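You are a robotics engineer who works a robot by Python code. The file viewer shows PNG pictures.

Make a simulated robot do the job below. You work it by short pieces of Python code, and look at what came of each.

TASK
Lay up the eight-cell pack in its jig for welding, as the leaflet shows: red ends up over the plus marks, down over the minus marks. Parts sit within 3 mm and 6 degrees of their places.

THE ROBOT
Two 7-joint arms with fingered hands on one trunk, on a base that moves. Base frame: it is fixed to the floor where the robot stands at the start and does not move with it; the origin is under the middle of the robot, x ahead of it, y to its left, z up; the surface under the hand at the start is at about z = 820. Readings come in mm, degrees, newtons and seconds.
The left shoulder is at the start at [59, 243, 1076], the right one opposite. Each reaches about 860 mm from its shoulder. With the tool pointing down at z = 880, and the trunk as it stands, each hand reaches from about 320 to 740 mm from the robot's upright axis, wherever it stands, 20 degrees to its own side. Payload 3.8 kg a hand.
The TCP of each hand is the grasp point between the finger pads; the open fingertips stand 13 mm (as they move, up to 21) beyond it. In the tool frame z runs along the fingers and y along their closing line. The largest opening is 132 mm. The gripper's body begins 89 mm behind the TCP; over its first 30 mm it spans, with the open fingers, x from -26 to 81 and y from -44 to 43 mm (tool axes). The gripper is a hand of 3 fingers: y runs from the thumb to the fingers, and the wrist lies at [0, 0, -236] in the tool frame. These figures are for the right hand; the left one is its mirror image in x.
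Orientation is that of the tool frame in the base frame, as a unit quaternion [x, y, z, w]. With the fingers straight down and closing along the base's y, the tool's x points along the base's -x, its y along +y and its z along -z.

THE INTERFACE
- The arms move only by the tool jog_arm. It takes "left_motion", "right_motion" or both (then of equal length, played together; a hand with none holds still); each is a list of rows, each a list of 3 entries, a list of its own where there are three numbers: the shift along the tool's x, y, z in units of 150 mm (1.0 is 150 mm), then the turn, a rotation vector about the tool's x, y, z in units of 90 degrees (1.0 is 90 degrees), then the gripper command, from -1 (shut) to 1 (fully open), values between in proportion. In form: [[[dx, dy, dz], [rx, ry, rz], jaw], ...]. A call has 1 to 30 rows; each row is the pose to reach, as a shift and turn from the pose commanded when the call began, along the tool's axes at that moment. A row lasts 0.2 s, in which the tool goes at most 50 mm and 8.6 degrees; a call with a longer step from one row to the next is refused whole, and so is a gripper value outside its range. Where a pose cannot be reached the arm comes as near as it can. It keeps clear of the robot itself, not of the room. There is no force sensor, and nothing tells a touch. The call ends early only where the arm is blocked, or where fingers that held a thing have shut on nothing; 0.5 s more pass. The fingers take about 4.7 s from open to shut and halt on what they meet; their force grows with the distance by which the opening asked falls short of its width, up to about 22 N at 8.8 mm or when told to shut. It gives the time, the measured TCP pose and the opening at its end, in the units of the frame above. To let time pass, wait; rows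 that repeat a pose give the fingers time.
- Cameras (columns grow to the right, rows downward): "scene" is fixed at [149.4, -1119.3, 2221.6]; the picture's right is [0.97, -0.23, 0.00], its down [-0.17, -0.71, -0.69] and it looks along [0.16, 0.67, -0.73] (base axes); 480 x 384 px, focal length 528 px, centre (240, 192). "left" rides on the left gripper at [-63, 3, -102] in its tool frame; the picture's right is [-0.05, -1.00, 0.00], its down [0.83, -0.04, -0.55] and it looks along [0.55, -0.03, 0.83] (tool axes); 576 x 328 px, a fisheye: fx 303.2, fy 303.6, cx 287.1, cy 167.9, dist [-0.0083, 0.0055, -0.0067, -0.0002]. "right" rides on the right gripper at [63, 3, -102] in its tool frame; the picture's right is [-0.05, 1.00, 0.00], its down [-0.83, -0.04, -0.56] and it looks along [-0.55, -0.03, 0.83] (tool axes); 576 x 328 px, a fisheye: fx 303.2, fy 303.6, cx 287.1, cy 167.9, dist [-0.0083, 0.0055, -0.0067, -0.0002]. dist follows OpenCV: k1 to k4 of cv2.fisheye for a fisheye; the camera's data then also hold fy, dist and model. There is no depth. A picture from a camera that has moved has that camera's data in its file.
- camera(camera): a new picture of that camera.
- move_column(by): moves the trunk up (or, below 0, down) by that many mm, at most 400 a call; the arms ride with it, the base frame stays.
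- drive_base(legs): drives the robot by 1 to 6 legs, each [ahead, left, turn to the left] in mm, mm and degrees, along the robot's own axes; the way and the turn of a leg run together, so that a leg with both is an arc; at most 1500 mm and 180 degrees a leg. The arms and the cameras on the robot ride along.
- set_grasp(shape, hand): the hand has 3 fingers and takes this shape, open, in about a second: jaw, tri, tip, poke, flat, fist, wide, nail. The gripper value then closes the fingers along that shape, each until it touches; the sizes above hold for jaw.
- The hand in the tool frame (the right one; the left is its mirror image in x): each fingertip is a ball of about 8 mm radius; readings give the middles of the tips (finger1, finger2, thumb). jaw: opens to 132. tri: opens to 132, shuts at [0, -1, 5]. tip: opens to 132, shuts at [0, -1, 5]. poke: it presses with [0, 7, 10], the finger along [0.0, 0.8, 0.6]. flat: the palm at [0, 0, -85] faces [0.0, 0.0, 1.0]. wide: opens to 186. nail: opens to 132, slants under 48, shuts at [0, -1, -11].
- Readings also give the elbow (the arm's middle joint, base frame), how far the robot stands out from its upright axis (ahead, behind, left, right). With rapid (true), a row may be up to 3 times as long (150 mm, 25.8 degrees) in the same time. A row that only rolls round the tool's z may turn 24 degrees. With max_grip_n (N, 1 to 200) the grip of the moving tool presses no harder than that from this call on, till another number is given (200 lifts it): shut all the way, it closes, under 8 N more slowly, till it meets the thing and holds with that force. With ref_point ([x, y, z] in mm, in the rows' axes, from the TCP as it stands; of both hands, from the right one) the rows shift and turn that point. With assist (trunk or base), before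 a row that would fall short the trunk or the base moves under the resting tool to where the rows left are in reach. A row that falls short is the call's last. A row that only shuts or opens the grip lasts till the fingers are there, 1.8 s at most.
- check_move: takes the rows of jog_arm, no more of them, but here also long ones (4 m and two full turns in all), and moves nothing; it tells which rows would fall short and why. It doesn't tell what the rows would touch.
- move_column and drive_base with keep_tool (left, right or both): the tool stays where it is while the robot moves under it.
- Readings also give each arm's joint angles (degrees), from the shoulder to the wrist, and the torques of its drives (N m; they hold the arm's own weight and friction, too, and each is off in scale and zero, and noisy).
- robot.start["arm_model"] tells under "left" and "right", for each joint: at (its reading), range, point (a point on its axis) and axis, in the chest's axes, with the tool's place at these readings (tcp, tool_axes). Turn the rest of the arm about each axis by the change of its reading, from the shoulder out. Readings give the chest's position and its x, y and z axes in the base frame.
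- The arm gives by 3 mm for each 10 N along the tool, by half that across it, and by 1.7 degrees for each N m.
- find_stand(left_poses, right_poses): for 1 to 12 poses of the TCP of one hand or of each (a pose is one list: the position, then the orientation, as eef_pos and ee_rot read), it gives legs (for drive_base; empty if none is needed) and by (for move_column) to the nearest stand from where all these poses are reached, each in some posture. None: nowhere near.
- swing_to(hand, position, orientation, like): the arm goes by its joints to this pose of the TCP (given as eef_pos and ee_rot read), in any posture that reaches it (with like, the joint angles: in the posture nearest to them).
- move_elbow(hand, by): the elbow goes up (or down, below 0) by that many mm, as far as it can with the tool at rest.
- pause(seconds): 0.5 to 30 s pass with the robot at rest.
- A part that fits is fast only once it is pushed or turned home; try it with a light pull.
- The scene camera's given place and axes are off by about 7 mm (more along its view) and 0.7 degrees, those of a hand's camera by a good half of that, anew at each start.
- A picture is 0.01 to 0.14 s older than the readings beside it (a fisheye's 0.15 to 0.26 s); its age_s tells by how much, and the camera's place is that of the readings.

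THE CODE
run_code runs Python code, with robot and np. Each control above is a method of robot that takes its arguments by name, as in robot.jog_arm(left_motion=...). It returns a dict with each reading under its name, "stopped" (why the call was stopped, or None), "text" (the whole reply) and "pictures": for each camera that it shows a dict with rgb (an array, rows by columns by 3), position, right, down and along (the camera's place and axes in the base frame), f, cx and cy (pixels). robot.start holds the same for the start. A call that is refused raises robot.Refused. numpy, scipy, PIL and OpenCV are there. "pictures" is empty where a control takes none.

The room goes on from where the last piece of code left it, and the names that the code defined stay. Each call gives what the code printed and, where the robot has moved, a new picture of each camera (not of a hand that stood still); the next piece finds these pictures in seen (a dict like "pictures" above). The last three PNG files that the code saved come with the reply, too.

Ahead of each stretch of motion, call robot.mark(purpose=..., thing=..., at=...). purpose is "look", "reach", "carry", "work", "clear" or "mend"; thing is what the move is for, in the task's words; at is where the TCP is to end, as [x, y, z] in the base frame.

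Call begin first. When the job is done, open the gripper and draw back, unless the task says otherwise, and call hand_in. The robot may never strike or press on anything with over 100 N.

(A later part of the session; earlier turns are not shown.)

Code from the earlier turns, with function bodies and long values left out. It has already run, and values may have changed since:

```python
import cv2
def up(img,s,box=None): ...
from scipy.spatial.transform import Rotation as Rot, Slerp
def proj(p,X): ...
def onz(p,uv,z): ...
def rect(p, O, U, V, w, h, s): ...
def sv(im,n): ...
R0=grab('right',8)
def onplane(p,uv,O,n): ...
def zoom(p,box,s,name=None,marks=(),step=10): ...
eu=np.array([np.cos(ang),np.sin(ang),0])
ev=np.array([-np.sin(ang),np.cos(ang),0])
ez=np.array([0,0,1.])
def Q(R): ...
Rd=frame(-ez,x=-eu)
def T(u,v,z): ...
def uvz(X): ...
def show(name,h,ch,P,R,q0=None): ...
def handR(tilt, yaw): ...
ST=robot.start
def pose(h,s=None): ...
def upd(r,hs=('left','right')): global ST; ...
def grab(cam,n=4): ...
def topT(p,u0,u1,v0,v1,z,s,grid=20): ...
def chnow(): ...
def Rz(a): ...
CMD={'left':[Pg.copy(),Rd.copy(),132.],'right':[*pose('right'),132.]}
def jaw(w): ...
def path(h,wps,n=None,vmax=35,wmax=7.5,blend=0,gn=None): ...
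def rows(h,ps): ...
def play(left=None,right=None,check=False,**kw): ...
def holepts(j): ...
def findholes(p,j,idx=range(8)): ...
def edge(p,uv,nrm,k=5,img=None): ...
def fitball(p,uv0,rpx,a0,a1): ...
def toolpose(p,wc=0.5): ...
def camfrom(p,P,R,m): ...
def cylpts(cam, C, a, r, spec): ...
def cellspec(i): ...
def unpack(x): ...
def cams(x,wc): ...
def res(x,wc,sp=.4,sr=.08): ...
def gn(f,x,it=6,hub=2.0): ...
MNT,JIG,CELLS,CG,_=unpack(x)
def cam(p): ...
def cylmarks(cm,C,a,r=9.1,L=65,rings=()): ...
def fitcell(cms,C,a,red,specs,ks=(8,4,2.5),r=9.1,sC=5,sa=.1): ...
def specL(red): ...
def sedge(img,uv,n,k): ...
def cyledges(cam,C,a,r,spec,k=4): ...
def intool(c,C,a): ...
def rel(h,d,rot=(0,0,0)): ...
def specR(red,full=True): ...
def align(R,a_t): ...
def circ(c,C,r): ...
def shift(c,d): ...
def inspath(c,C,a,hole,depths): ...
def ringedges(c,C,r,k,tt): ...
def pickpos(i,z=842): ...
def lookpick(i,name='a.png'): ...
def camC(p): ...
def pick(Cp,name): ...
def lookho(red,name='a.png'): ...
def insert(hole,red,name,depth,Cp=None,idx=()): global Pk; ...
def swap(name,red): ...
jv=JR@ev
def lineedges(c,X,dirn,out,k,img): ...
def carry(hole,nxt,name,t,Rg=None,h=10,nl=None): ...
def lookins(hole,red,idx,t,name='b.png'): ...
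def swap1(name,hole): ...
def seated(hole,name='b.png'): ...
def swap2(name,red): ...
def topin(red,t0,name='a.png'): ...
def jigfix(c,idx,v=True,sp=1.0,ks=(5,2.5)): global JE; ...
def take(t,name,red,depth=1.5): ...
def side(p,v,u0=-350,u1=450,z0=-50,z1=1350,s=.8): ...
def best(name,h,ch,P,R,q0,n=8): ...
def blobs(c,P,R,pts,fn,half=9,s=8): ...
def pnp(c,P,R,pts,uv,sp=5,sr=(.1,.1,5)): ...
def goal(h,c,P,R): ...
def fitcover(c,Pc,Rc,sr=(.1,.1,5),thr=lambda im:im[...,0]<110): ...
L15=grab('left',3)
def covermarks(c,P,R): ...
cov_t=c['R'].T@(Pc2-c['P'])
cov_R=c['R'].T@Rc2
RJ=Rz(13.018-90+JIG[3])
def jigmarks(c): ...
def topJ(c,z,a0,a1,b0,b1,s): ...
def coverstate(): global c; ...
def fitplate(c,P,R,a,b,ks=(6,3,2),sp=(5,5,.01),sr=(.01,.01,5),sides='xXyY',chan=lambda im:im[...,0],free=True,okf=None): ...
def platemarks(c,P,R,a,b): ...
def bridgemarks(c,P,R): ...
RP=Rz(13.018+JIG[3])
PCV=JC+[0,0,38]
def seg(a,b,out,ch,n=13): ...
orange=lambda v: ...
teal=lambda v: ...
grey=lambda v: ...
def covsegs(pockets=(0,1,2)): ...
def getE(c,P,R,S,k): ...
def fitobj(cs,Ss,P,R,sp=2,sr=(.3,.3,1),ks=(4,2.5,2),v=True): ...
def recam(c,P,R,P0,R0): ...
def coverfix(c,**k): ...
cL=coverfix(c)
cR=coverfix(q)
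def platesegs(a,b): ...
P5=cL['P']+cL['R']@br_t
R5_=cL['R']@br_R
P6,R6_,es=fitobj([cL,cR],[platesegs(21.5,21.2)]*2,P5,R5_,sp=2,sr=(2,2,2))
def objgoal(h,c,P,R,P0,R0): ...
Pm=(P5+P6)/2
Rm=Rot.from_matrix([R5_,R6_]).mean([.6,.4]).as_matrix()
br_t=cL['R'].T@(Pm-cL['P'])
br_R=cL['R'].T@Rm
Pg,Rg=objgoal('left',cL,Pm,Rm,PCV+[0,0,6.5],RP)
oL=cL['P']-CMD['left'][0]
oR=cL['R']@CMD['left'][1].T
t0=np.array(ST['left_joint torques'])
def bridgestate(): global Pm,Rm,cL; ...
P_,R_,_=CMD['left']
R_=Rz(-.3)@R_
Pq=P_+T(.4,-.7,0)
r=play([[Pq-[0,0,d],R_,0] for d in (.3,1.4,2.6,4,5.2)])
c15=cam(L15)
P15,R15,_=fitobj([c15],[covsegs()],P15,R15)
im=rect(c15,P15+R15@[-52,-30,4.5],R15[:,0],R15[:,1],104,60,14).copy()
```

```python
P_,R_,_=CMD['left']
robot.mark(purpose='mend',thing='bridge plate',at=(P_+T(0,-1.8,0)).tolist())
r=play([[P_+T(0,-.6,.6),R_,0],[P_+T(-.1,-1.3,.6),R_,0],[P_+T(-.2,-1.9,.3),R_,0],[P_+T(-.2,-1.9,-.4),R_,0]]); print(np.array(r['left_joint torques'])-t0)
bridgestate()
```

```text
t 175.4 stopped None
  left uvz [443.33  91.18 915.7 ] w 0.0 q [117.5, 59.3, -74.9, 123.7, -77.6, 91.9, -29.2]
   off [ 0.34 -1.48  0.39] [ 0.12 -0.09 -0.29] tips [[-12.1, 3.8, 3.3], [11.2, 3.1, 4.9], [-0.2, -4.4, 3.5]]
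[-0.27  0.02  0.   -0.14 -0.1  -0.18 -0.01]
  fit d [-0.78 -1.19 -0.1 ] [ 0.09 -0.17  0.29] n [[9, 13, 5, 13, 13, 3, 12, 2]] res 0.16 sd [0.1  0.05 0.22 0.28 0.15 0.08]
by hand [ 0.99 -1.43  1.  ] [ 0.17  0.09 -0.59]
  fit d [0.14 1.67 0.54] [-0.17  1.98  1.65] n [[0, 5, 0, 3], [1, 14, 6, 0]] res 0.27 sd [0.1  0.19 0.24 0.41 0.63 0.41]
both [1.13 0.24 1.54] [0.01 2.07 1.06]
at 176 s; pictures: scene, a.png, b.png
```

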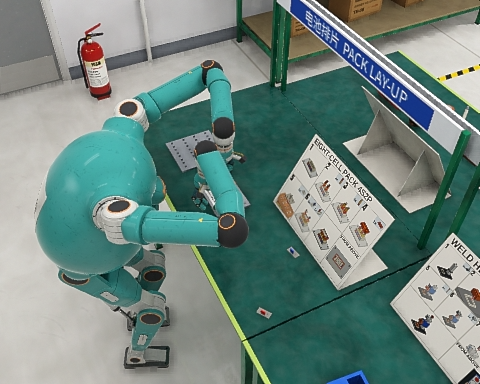

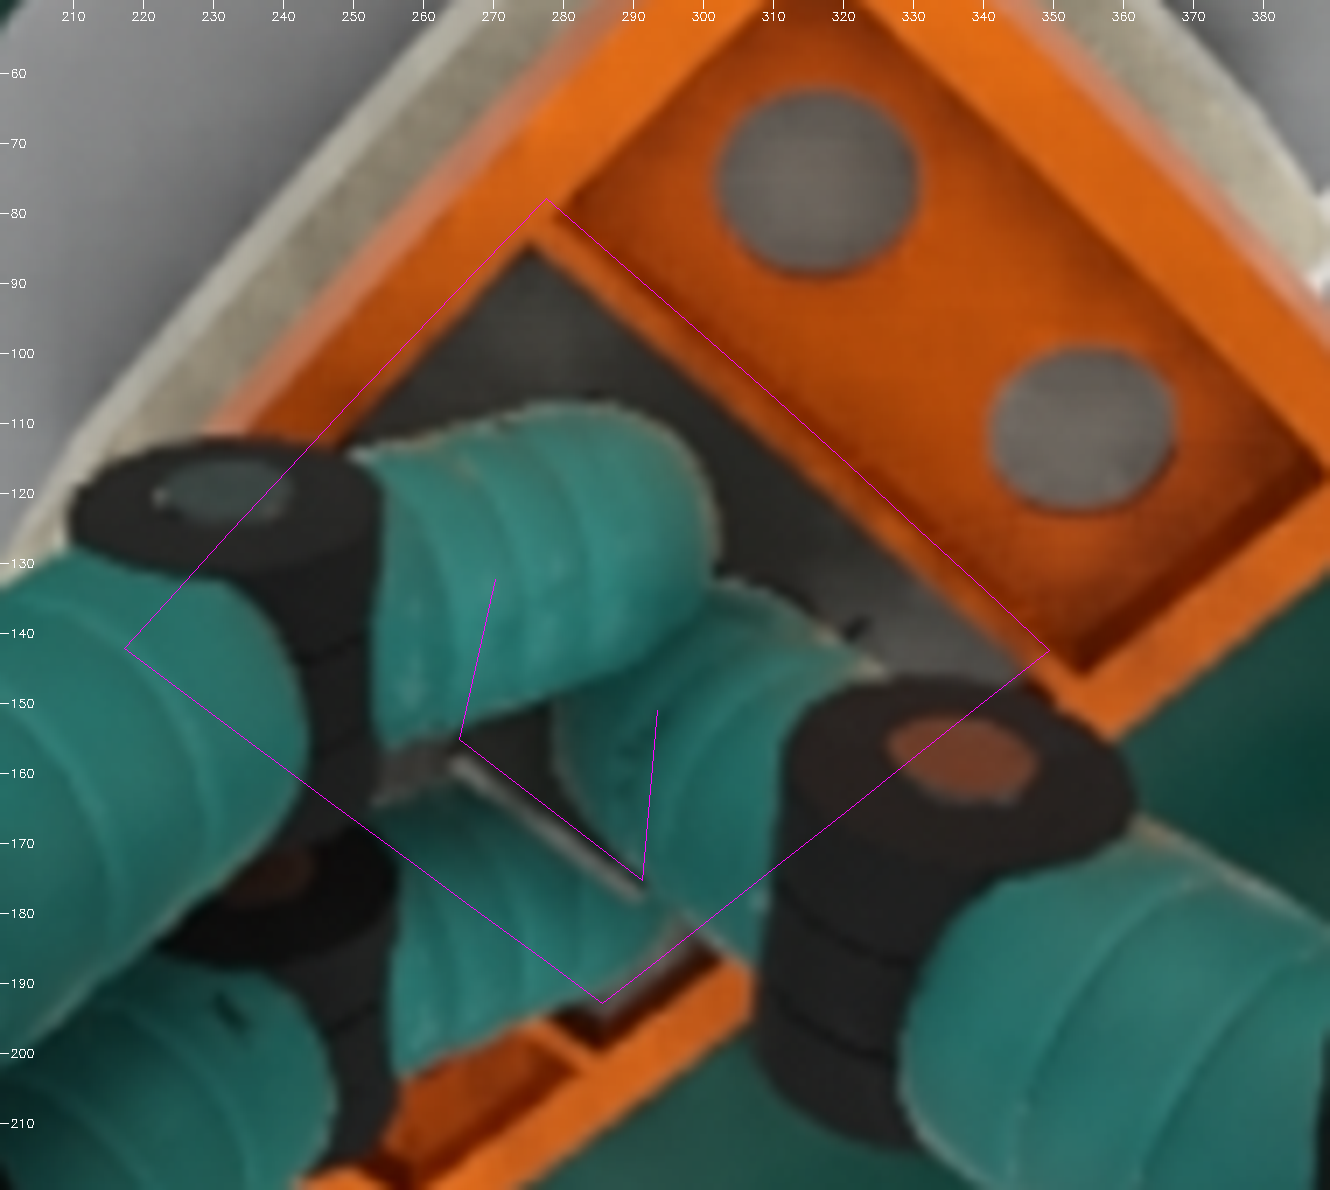

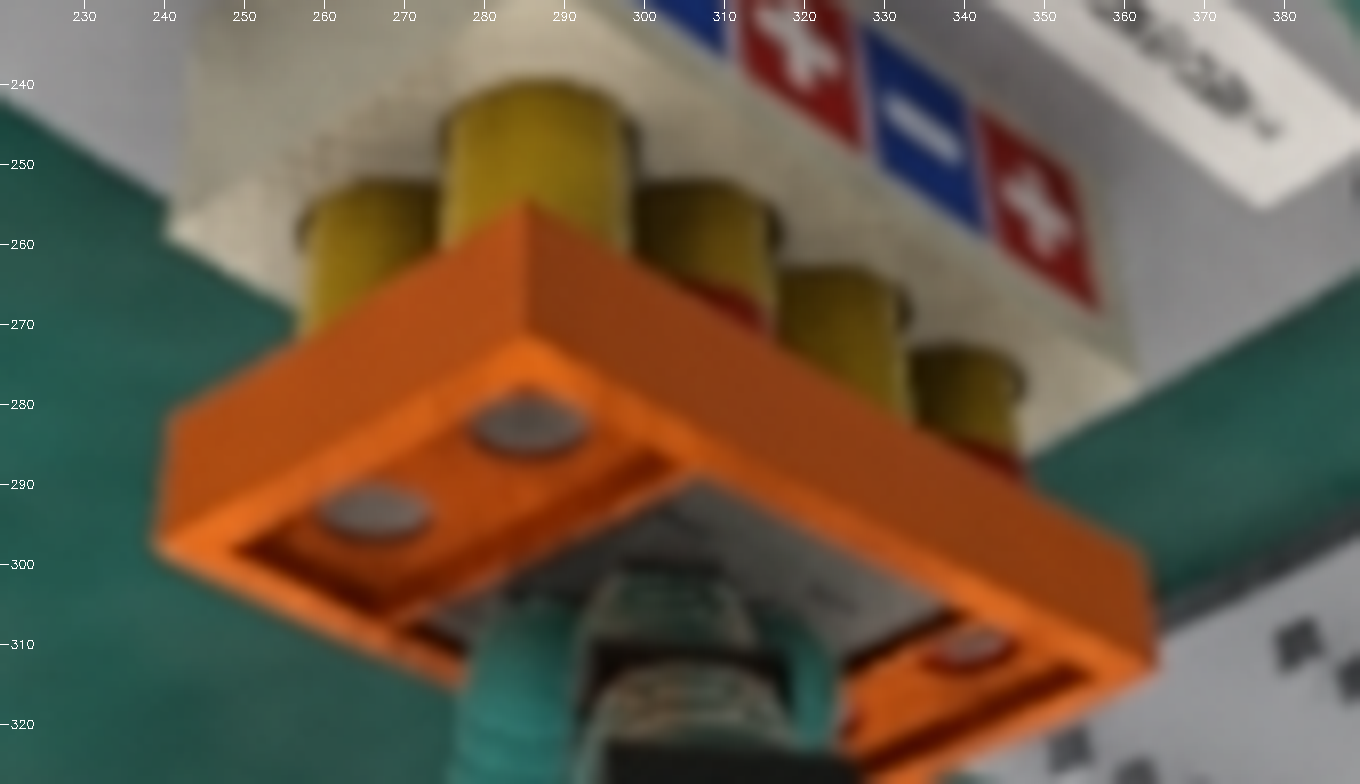

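```python
P_,R_,_=CMD['left']; PV=T(525,290,975); RV=Rz(67)@Rd
robot.mark(purpose='clear',thing='bridge plate',at=PV.tolist())
r=play([[P_,R_,6]]); assert r['left_grip_width']>3
pl=path('left',[(P_+[0,0,34],R_,6),(PV,RV,60)],blend=.6,vmax=18,wmax=8)
for x_ in pl: x_[2]=6 if x_[0][2]<P_[2]+25 else x_[2]
r=play(pl)
L23=grab('left',5);R14=grab('right',5); q=dict(cR); q['rgb']=R14['rgb']
cV=coverfix(cam(L23),ks=(6,3,2))
zoom(L23,(220,230,360,328),9,'a.png');zoom(R14,(220,230,390,328),8,'b.png');
```

```text
t 176.6 stopped None
  left uvz [443.53  91.13 915.7 ] w 5.6 q [117.5, 59.3, -74.9, 123.8, -77.7, 91.9, -29.1]
   off [ 0.54 -1.53  0.39] [ 0.16 -0.25 -0.15] tips [[-12.2, 7.7, 4.3], [12.0, 9.8, 5.1], [0.0, -9.6, 2.5]]
t 180.8 stopped None
  left uvz [526.5  289.75 975.5 ] w 59.5 q [117.0, 102.1, -75.0, 125.2, -69.6, 92.2, 48.4]
   off [ 1.5  -0.25  0.5 ] [ 0.21 -0.41 -0.32] tips [[-12.1, 38.2, 5.0], [11.9, 38.7, 4.7], [0.5, -38.8, 3.5]]
  fit d [2.5  2.49 0.42] [-0.04 -0.15  1.04] n [[18, 13, 9, 0, 21, 13, 11, 7]] res 0.11 sd [0.16 0.82 0.55 0.23 0.16 0.18]
at 181 s; pictures: scene, left, a.png, b.png
```

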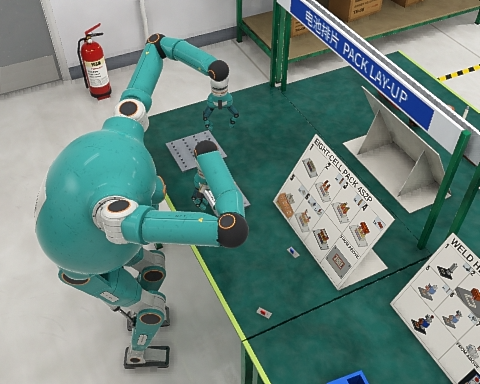

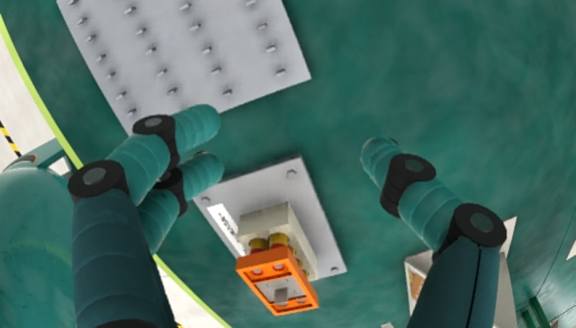

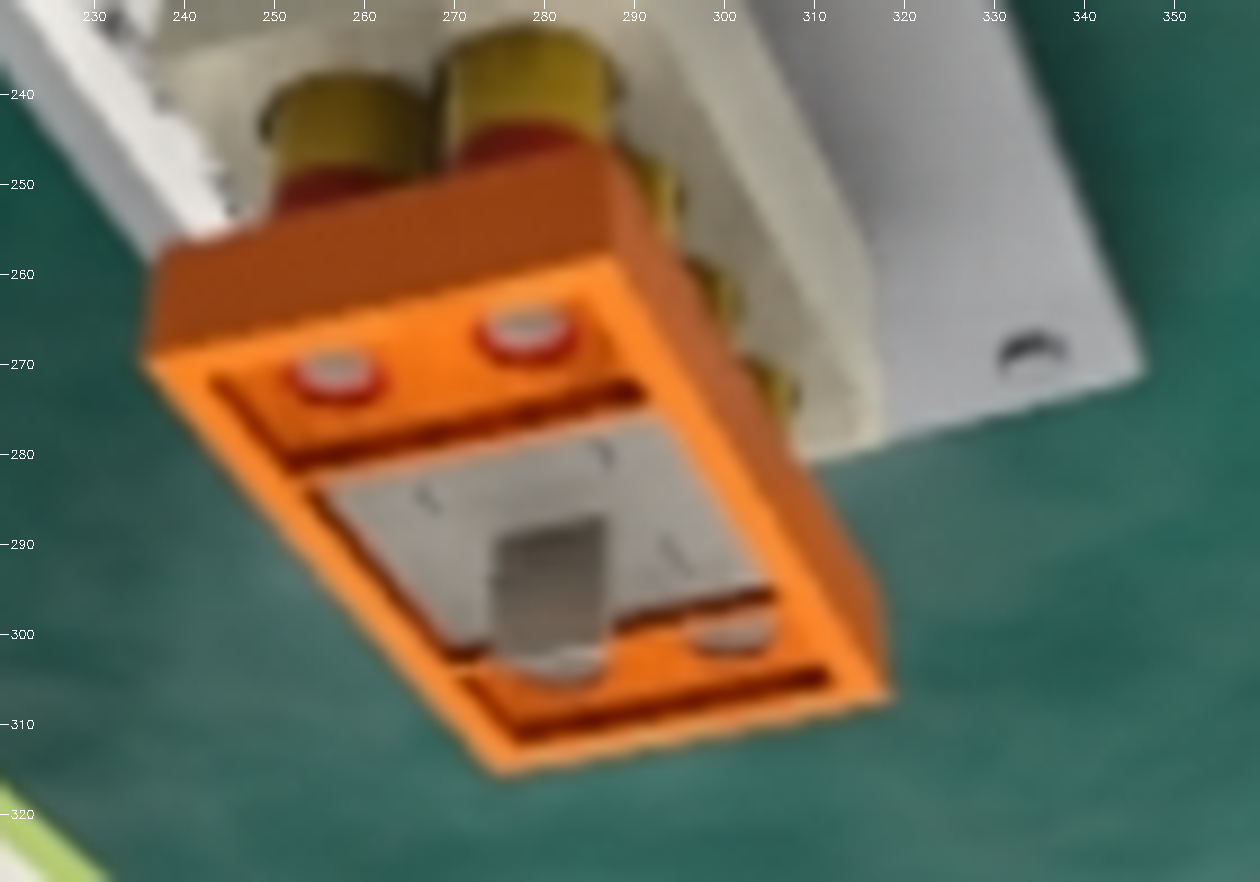

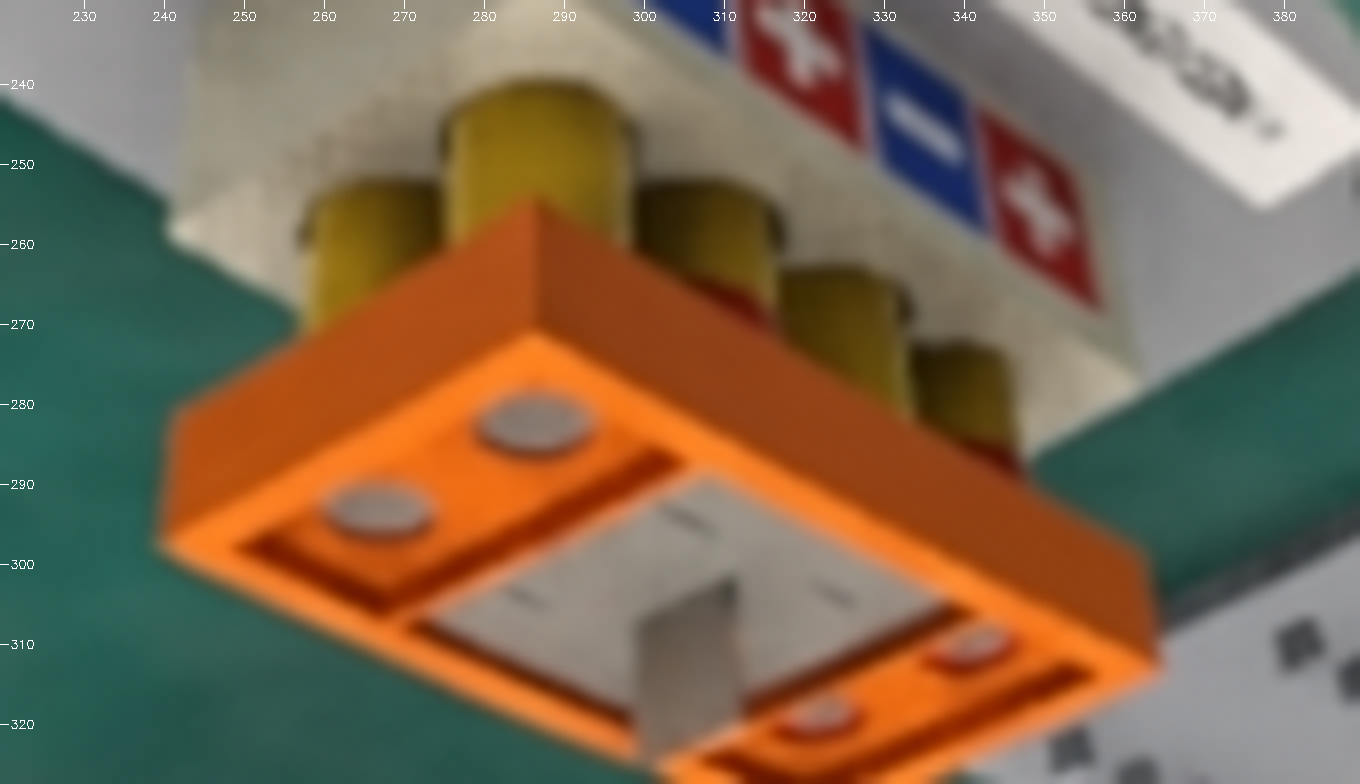

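```python
RT=Rz(-33)@Rd; PT_=T(524,-249,880)
pl=path('right',[(PT_+T(-12,14,25),RT,16),(PT_,RT,16)],blend=.8,vmax=26)
c_=play(None,pl+[[PT_-[0,0,40],RT,16]],check=True); assert 'every row is in reach' in c_['text']
robot.mark(purpose='reach',thing='blue terminal tab',at=(PT_-[0,0,39]).tolist())
r=play(None,pl)
R15=grab('right',5); c=cam(R15)
zoom(R15,(220,40,360,170),8,'a.png'); sv(up(R15['rgb'],3).rotate(180),'b.png')
```

```text
15 every row is in reach
right fingertips at the last pose, as now bent (base frame): [[563.0, -106.0, 836.0], [586.0, -114.0, 836.0], [561.0, -147.0, 837.0]]
t 183.8 stopped None
  right uvz [ 521.87 -251.01  880.9 ] w 16.3 q [108.6, 58.7, -74.6, 83.4, 94.5, -88.9, -29.0]
   off [-2.13 -2.01  0.9 ] [-0.13 -0.32 -0.41] tips [[12.0, 15.4, 4.9], [-12.6, 16.7, 5.0], [-0.3, -16.1, 3.3]]
at 184 s; pictures: scene, right, a.png, b.png
```

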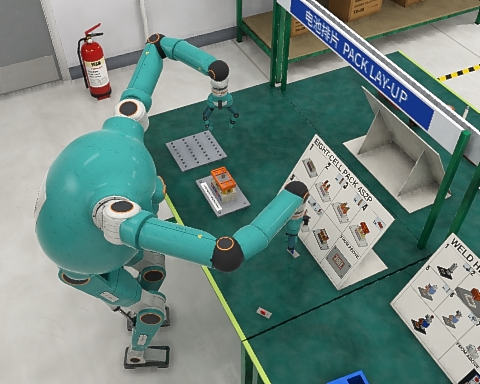

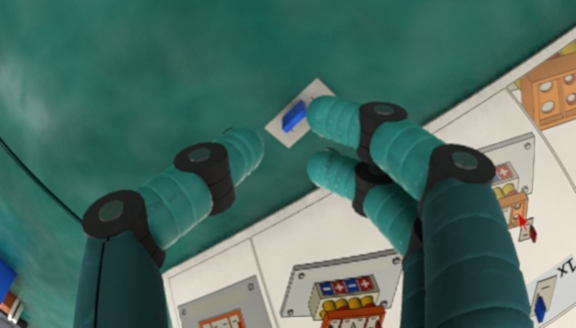

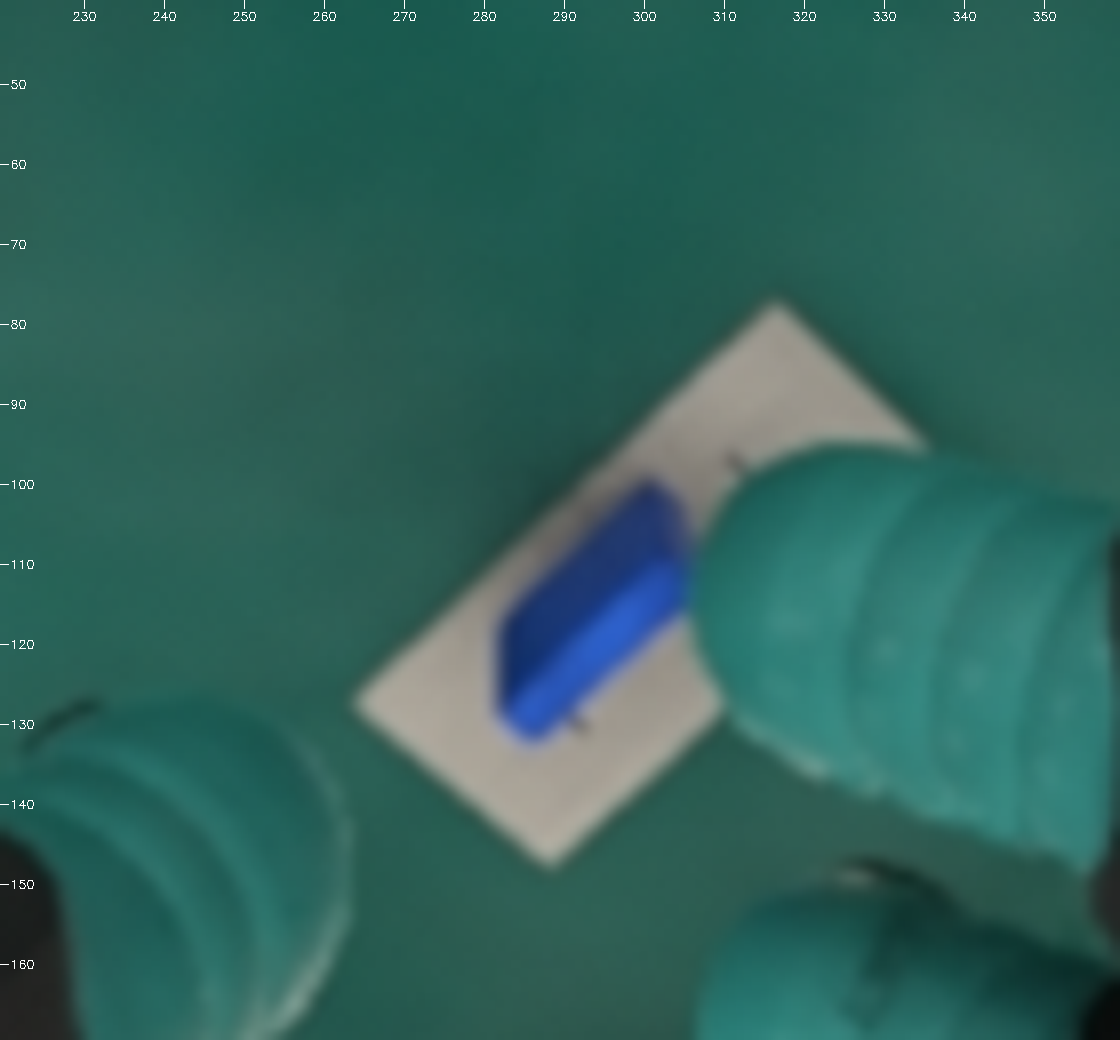

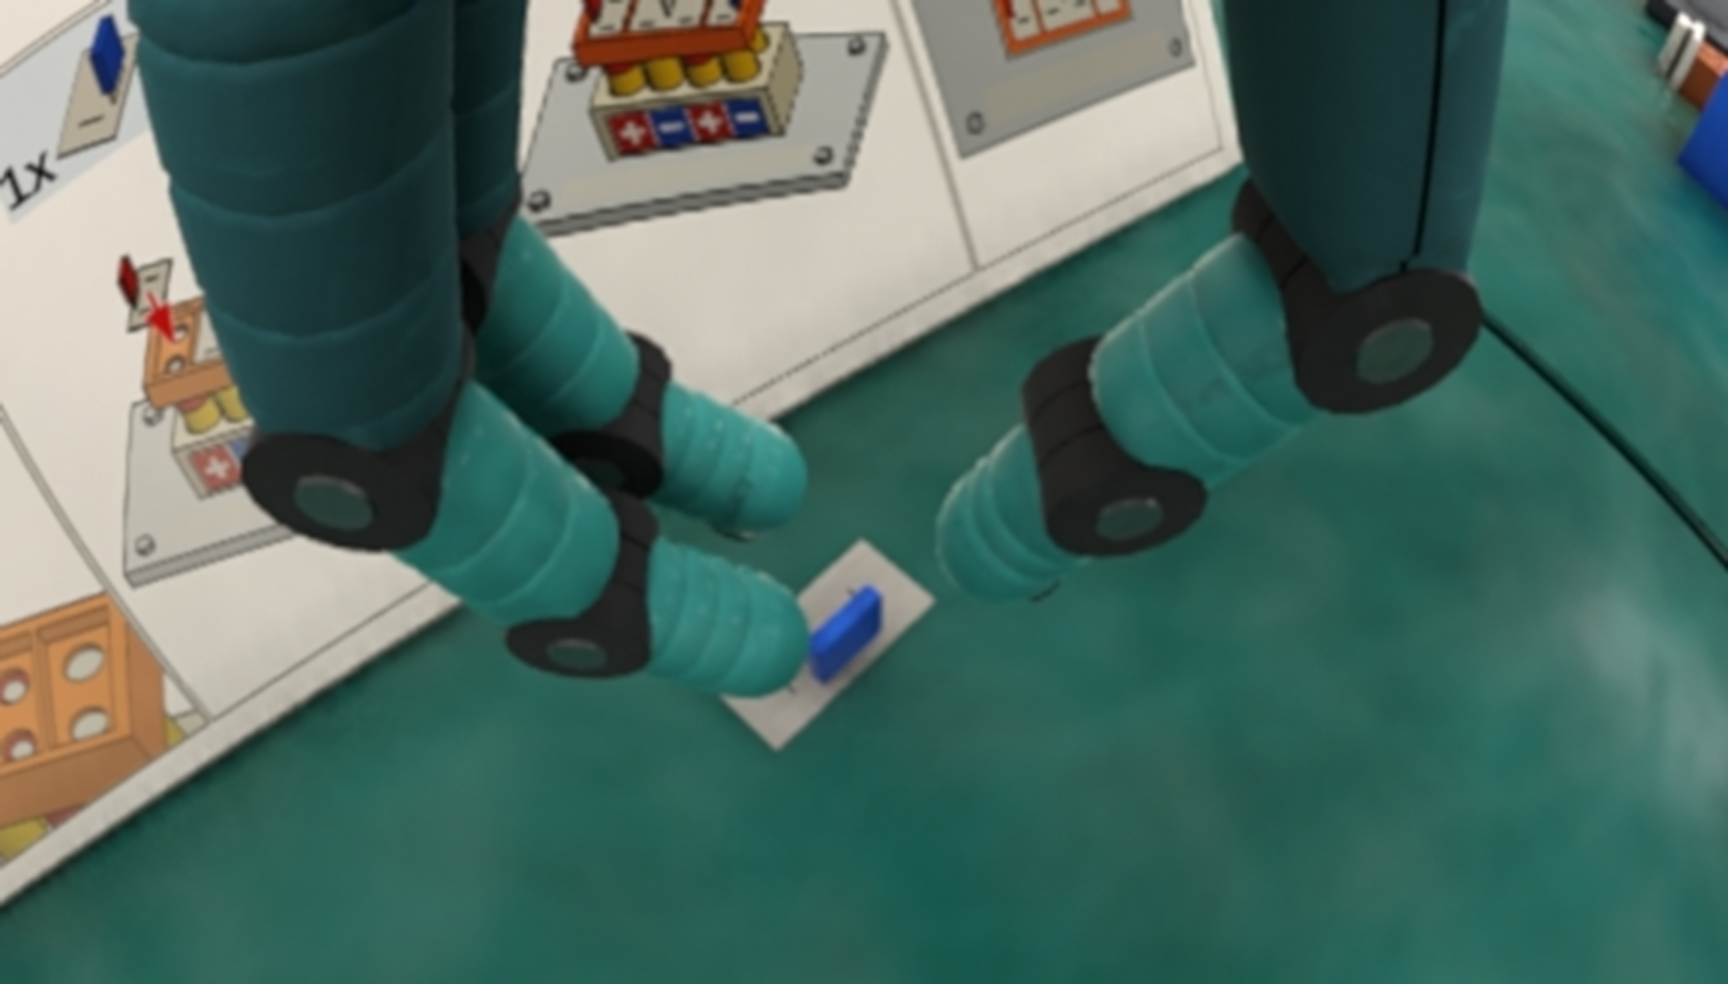

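```python
Pt0=onz(c,np.array([302.3,112.8]),820.8); Rt0=Rz(13.02-82)
for z in (819,820.8,822.5): fitplate(c,onz(c,np.array([302.3,113.8]),z),Rt0,21.5,9.9)
Ptb,Rtb=fitplate(c,Pt0,Rt0,21.5,9.9)
print('fin base',(onz(c,np.array([[281.7,117.3],[301,98.7]]),Ptb[2])-Ptb)@Rtb,'slits',(onz(c,np.array([[311.3,97],[291.7,130]]),Ptb[2])-Ptb)@Rtb)
yb=((onz(c,np.array([[281.7,117.3],[301,98.7]]),Ptb[2])-Ptb)@Rtb)[:,1].mean()
for uv in ([281.7,129],[303,109.3]): print((onplane(c,uv,Ptb+Rtb[:,1]*yb,Rtb[:,1])-Ptb)@Rtb)
for z in (17,18,20): print(z,(onz(c,np.array([[281.7,129],[286.3,133]]),Ptb[2]+z)-Ptb)@Rtb)
c0=cam(R0); Pa,Ra=fitplate(c0,Ptb,Rtb,21.5,9.9); im=rect(c0,Pa+Ra@[-20,-7,30],Ra[:,0],-ez,40,40,12).copy()
Pr0,Rr0=fitplate(c0,T(341,-411,820.8),Rz(13.02-58),21.5,9.9); im2=rect(c0,Pr0+Rr0@[-20,-7,30],Rr0[:,0],-ez,40,40,12).copy()
im=np.hstack([im,im2])
for a in range(0,81,5):
    for b in range(0,41,5): cv2.circle(im,(a*12,b*12),1,(255,0,255),-1)
sv(im,'a.png'); print(uvz(c['P']))
```

```text
plate [ 537.08 -251.68  819.  ] yaw -80.63 tilt [ 0. -0.] size [42.79 20.05] n [11, 15, 15, 7] res 0.04
plate [ 536.36 -251.29  820.8 ] yaw -80.61 tilt [ 0. -0.] size [42.31 19.77] n [11, 15, 15, 7] res 0.03
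plate [ 535.69 -250.91  822.5 ] yaw -80.60 tilt [ 0. -0.] size [41.85 19.55] n [11, 15, 15, 7] res 0.03
plate [ 536.37 -251.29  820.8 ] yaw -80.67 tilt [ 0. -0.] size [42.28 19.8 ] n [10, 15, 15, 7] res 0.03
fin base [[ 9.17 -6.74  0.  ]
 [-6.38 -6.92 -0.  ]] slits [[-11.05  -3.6   -0.  ]
 [ 11.02   2.98   0.  ]]
[ 8.79 -6.83 15.3 ]
[-6.75 -6.83 15.35]
17 [[ 8.15 -7.41 17.  ]
 [ 8.19 -4.09 17.  ]]
18 [[ 7.78 -7.75 18.  ]
 [ 7.81 -4.46 18.  ]]
20 [[ 7.02 -8.43 20.  ]
 [ 7.06 -5.18 20.  ]]
plate [ 537.76 -252.32  820.8 ] yaw -80.38 tilt [ 0. -0.] size [44.46 21.26] n [15, 11, 11, 15] res 0.09
plate [ 341.87 -411.19  820.8 ] yaw -57.16 tilt [-0. -0.] size [44.68 20.7 ] n [15, 15, 10, 15] res 0.05
[ 521.43 -250.95  880.69]
at 184 s; pictures: a.png
```

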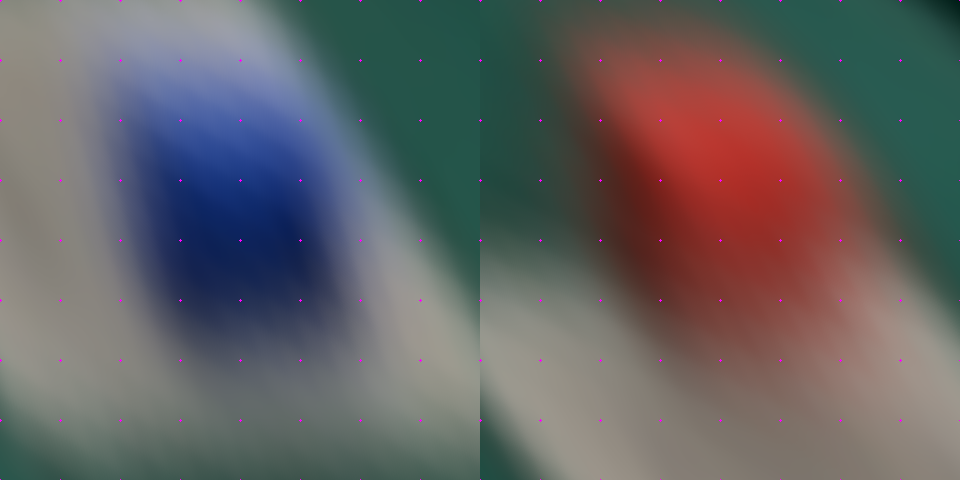

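```python
def tabgrasp(P,R):
    yaw=np.degrees(np.arctan2(R[:,1]@ev,R[:,1]@eu))
    Rt=Rot.from_rotvec(4.5*R[:,0],degrees=True).as_matrix()@Rz(yaw-50)@Rd
    return P+R@[0,-6.4,13.6]-Rt@np.array([-6.4,-.2,4.4]),Rt
Pt_,Rt=tabgrasp(Ptb,Rtb); print(uvz(Pt_),uvz(Pt_+np.array([[12,8,5.2],[-12,8,5.2],[0,-8.5,3.6]])@Rt.T))
Pg,Rg=goal('right',c,Pt_,Rt); Rg=Slerp([0,1],Rot.from_matrix([Rg,Rt]))(.3).as_matrix()
t0=np.array(ST['right_joint torques'])
r=play(None,path('right',[(Pg+[0,0,22],Rg,16),(Pg,Rg,16)],n=6,blend=.3,vmax=25)); print(np.array(r['right_joint torques'])-t0)
def tabmarks(c,P,R):
    K=np.array([[7.5,-8,4],[7.5,-8,18.4],[-7.5,-8,18.4],[-7.5,-4.8,18.4],[7.5,-4.8,18.4],[7.5,-8,18.4],[-7.5,-8,18.4],[-7.5,-8,4],[7.5,-8,4]])
    return platemarks(c,P,R,21.1,9.85)+[proj(c,P+K@R.T)]
R16=grab('right',4); c=cam(R16)
P2,R2_=fitplate(c,Ptb,Rtb,21.1,9.85,sp=(3,3,1.2),free=False)
print('to go (tool)',c['R'].T@(tabgrasp(P2,R2_)[0]-c['P']))
zoom(R16,(210,70,370,220),7,'a.png',tabmarks(c,P2,R2_));
```

```text
[ 525.   -248.06  838.48] [[ 521.52 -234.11  833.17]
 [ 539.68 -249.76  834.38]
 [ 519.76 -254.46  834.38]]
t 185.3 stopped None
  right uvz [ 527.07 -248.93  838.8 ] w 16.3 q [105.2, 59.7, -76.7, 86.7, 91.2, -80.5, -20.3]
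   off [-0.5  -2.81  1.02] [-0.19 -0.09 -0.05] tips [[12.0, 15.4, 4.9], [-12.6, 16.7, 5.0], [-0.3, -16.1, 3.3]]
[-1.12 -0.05 -0.29  0.65 -0.06  0.06  0.07]
plate [ 534.94 -248.31  821.77] yaw -80.56 tilt [0. 0.] size [42.2 19.7] n [2, 13, 8, 7] res 0.10
to go (tool) [ 5.24  1.52 -0.46]
at 185 s; pictures: scene, right, a.png
```

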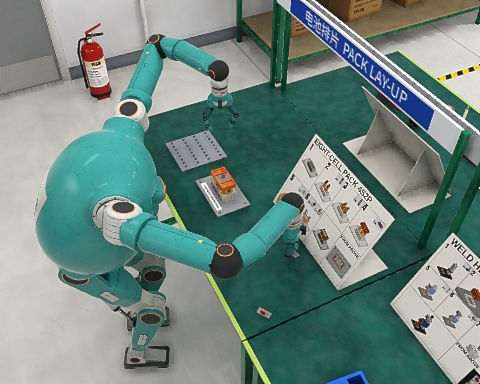

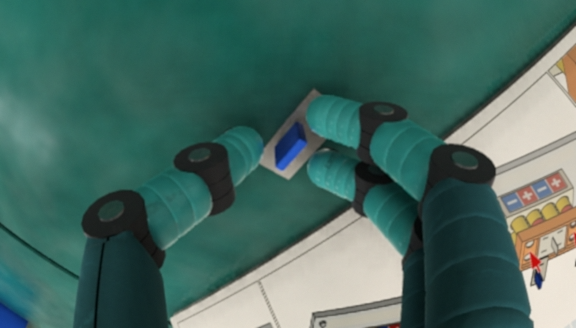

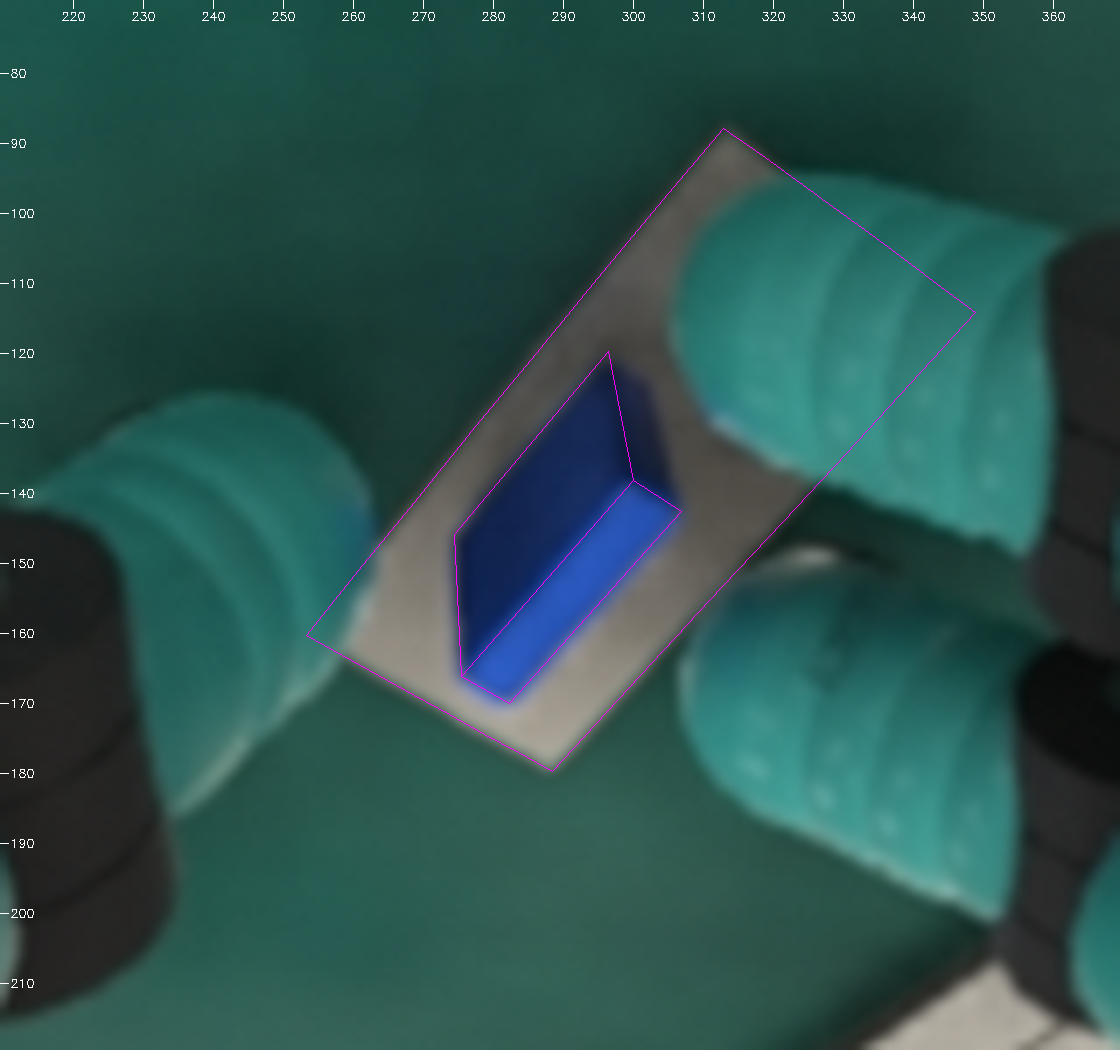

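```python
P_,R_=rel('right',[5.1,1.5,-0.3])
r=play(None,path('right',[(P_,R_,16)],n=2))
R16=grab('right',4); c=cam(R16)
P2,R2_=fitplate(c,P2,R2_,21.1,9.85,sp=(3,3,1.2),free=False)
d_=c['R'].T@(tabgrasp(P2,R2_)[0]-c['P']); print('to go (tool)',d_)
zoom(R16,(210,70,370,220),5,'b.png',tabmarks(c,P2,R2_));
if np.abs(d_).max()<1.5:
    r=play(None,[[P_,R_,0]],max_grip_n=5)
    R17=grab('right',4); c=cam(R17); zoom(R17,(210,70,370,220),7,'a.png',tabmarks(c,P2,R2_));
```

```text
t 186.0 stopped None
  right uvz [ 525.45 -244.86  840.4 ] w 16.3 q [105.2, 59.7, -76.6, 87.7, 91.0, -80.5, -19.3]
   off [ 0.81 -3.19  2.47] [-0.19 -0.09 -0.05] tips [[12.0, 15.4, 4.9], [-12.6, 16.7, 5.0], [-0.3, -16.1, 3.3]]
plate [ 534.8  -247.25  824.15] yaw -80.36 tilt [-0.  0.] size [42.2 19.7] n [0, 14, 8, 5] res 0.10
to go (tool) [ 1.54  0.22 -2.23]
at 186 s; pictures: scene, right, b.png
```

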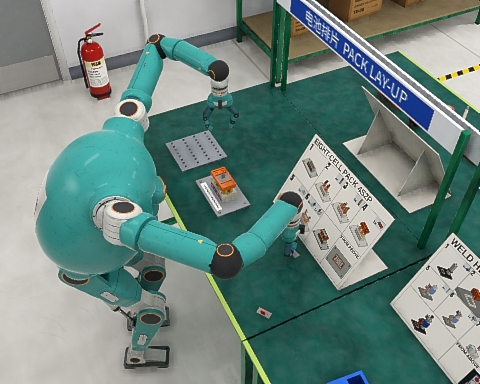

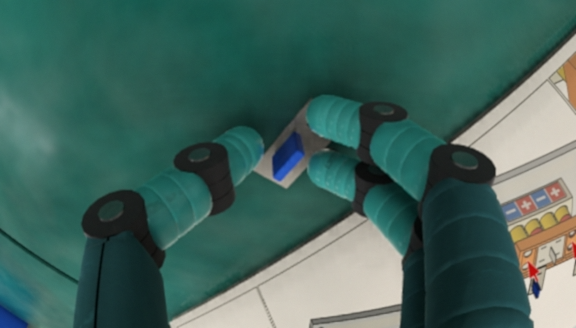

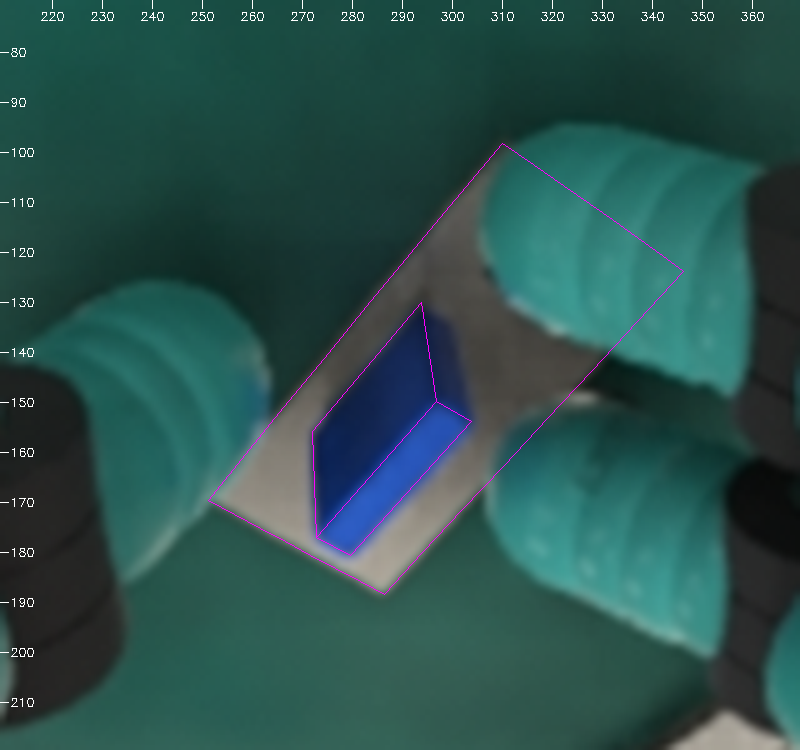

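```python
r=play(None,[[P_,R_,0]],max_grip_n=5)
R17=grab('right',4); c=cam(R17); zoom(R17,(210,70,370,220),6,'a.png',tabmarks(c,P2,R2_));
```

```text
t 187.3 stopped None
  right uvz [ 525.5  -245.07  840.5 ] w 0.2 q [105.2, 59.7, -76.6, 87.7, 91.0, -80.5, -19.3]
   off [ 0.86 -3.41  2.57] [-0.19 -0.09 -0.05] tips [[11.9, 3.8, 4.0], [-11.3, 7.4, 5.4], [-0.5, -6.9, 4.0]]
at 187 s; pictures: scene, right, a.png
```

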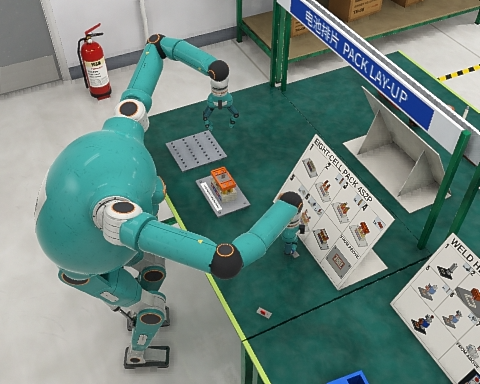

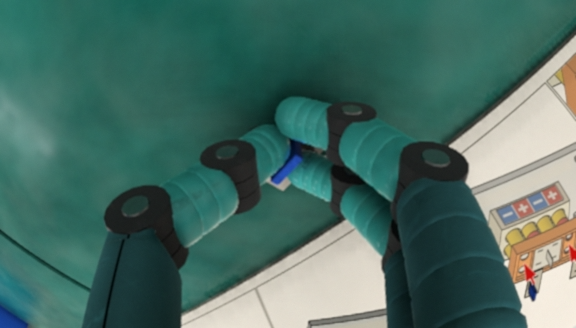

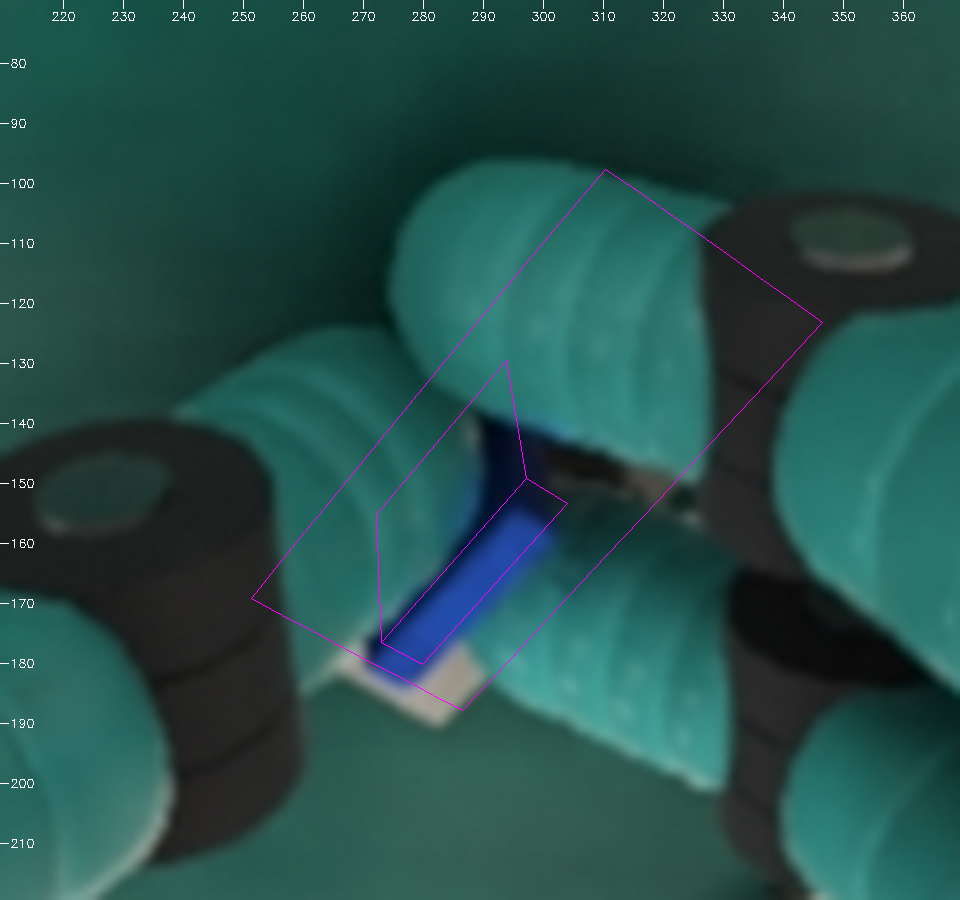

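```python
PBL=PCV-33.9*jv; PRD=PCV+33.9*jv
robot.mark(purpose='carry',thing='blue terminal tab',at=(PBL+[0,0,18]).tolist())
r=play(None,[[P_+[0,0,d],R_,0] for d in (3,9,18,29,40)])
R18=grab('right',5); c0=cam(R16); c=cam(R18)
P3=c['P']+c['R']@c0['R'].T@(P2-c0['P']); R3_=c['R']@c0['R'].T@R2_
zoom(R18,(240,120,340,210),12,'a.png',tabmarks(c,P3,R3_),step=5);
```

```text
t 188.8 stopped None
  right uvz [ 522.92 -244.68  878.  ] w 0.2 q [108.2, 60.8, -74.5, 87.8, 93.2, -84.7, -19.6]
   off [-1.72 -3.01  0.07] [-0.19 -0.09 -0.05] tips [[11.8, 2.6, 4.7], [-11.3, 7.4, 5.4], [-0.6, -5.6, 4.0]]
at 189 s; pictures: scene, right, a.png
```

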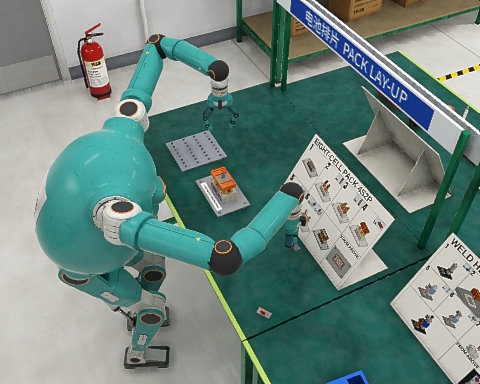

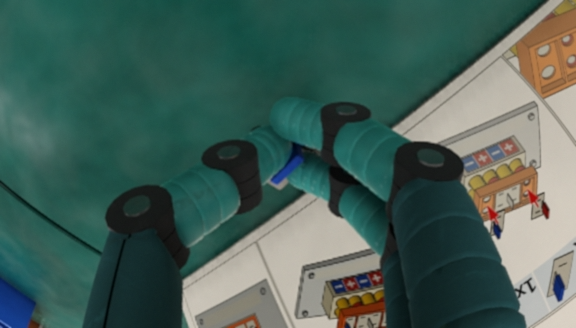

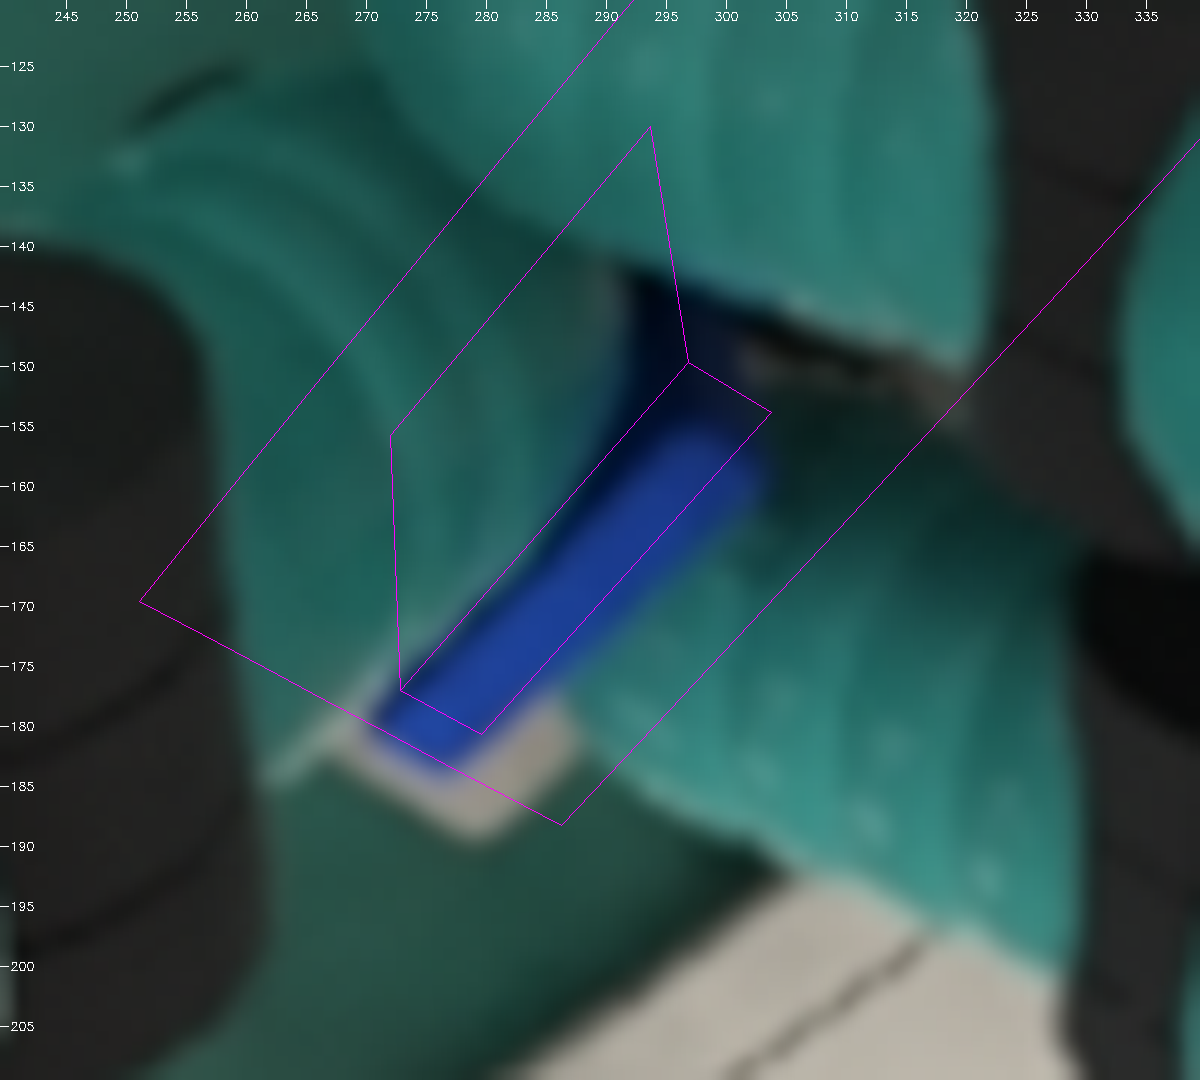

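```python
KT=np.array([[-7.5,-8,18.4],[-7.5,-4.8,18.4],[7.5,-4.8,18.4],[7.5,-8,18.4],[21.1,9.85,0]])
P4,R4_,e=pnp(c,P3-c['R']@[1.2,0,-1.7],R3_,KT,np.array([[297,154.3],[303.7,159],[276.5,184.7],[270,180.3],[279.3,190.2]]),sp=.7,sr=(1,1,3))
print(e,c['R'].T@(P4-c['P']),uvz(R4_[:,2])*57.3,np.degrees(np.arctan2(R4_[:,0]@ev,R4_[:,0]@eu)))
tb_t=c['R'].T@(P4-c['P']); tb_R=c['R'].T@R4_
Rg=RP@tb_R.T; Pg=PBL+[0,0,12]-Rg@tb_t-T(0.3,-2,0)
P_,R_,_=CMD['right']; sl=Slerp([0,1],Rot.from_matrix([R_,Rg]))
pl=path('right',[(P_+T(-20,60,45),sl(.2).as_matrix(),0),(Pg+[0,0,20],Rg,0),(Pg,Rg,0)],blend=.8,vmax=22)
c_=play(None,pl+[[Pg-[0,0,14],Rg,0]],check=True); assert 'every row is in reach' in c_['text']
r=play(None,pl)
R19=grab('right',5);L24=grab('left',6); c=cam(R19); q=dict(cV); q['rgb']=L24['rgb']
P5=c['P']+c['R']@tb_t; R5_=c['R']@tb_R; print(uvz(P5-PBL),Rot.from_matrix(RP.T@R5_).as_rotvec(degrees=True))
zoom(R19,(190,60,410,250),6,'a.png',tabmarks(c,P5,R5_)+covermarks(c,PCV,RJ)[::2]);zoom(L24,(240,268,340,328),14,'b.png',step=5);
```

```text
0.5431833671812853 [-8.86  2.77 14.62] [ 1.91  0.14 57.27] -85.15810723218345
19 every row is in reach
right fingertips at the last pose, as now bent (base frame): [[409.0, 143.0, 905.0], [419.0, 165.0, 907.0], [423.0, 148.0, 907.0]]
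t 192.7 stopped None
  right uvz [440.96  51.6  924.9 ] w 0.2 q [118.3, 34.5, -70.0, 103.2, 99.2, -88.2, -60.5]
   off [ 0.69 -3.9  -0.33] [-0.07 -0.13 -0.1 ] tips [[11.8, 2.6, 4.7], [-12.2, 5.6, 4.5], [-0.6, -5.6, 4.0]]
[-0.44 -0.76 11.86] [-0.08 -0.14 -0.18]
at 193 s; pictures: scene, right, a.png, b.png
```

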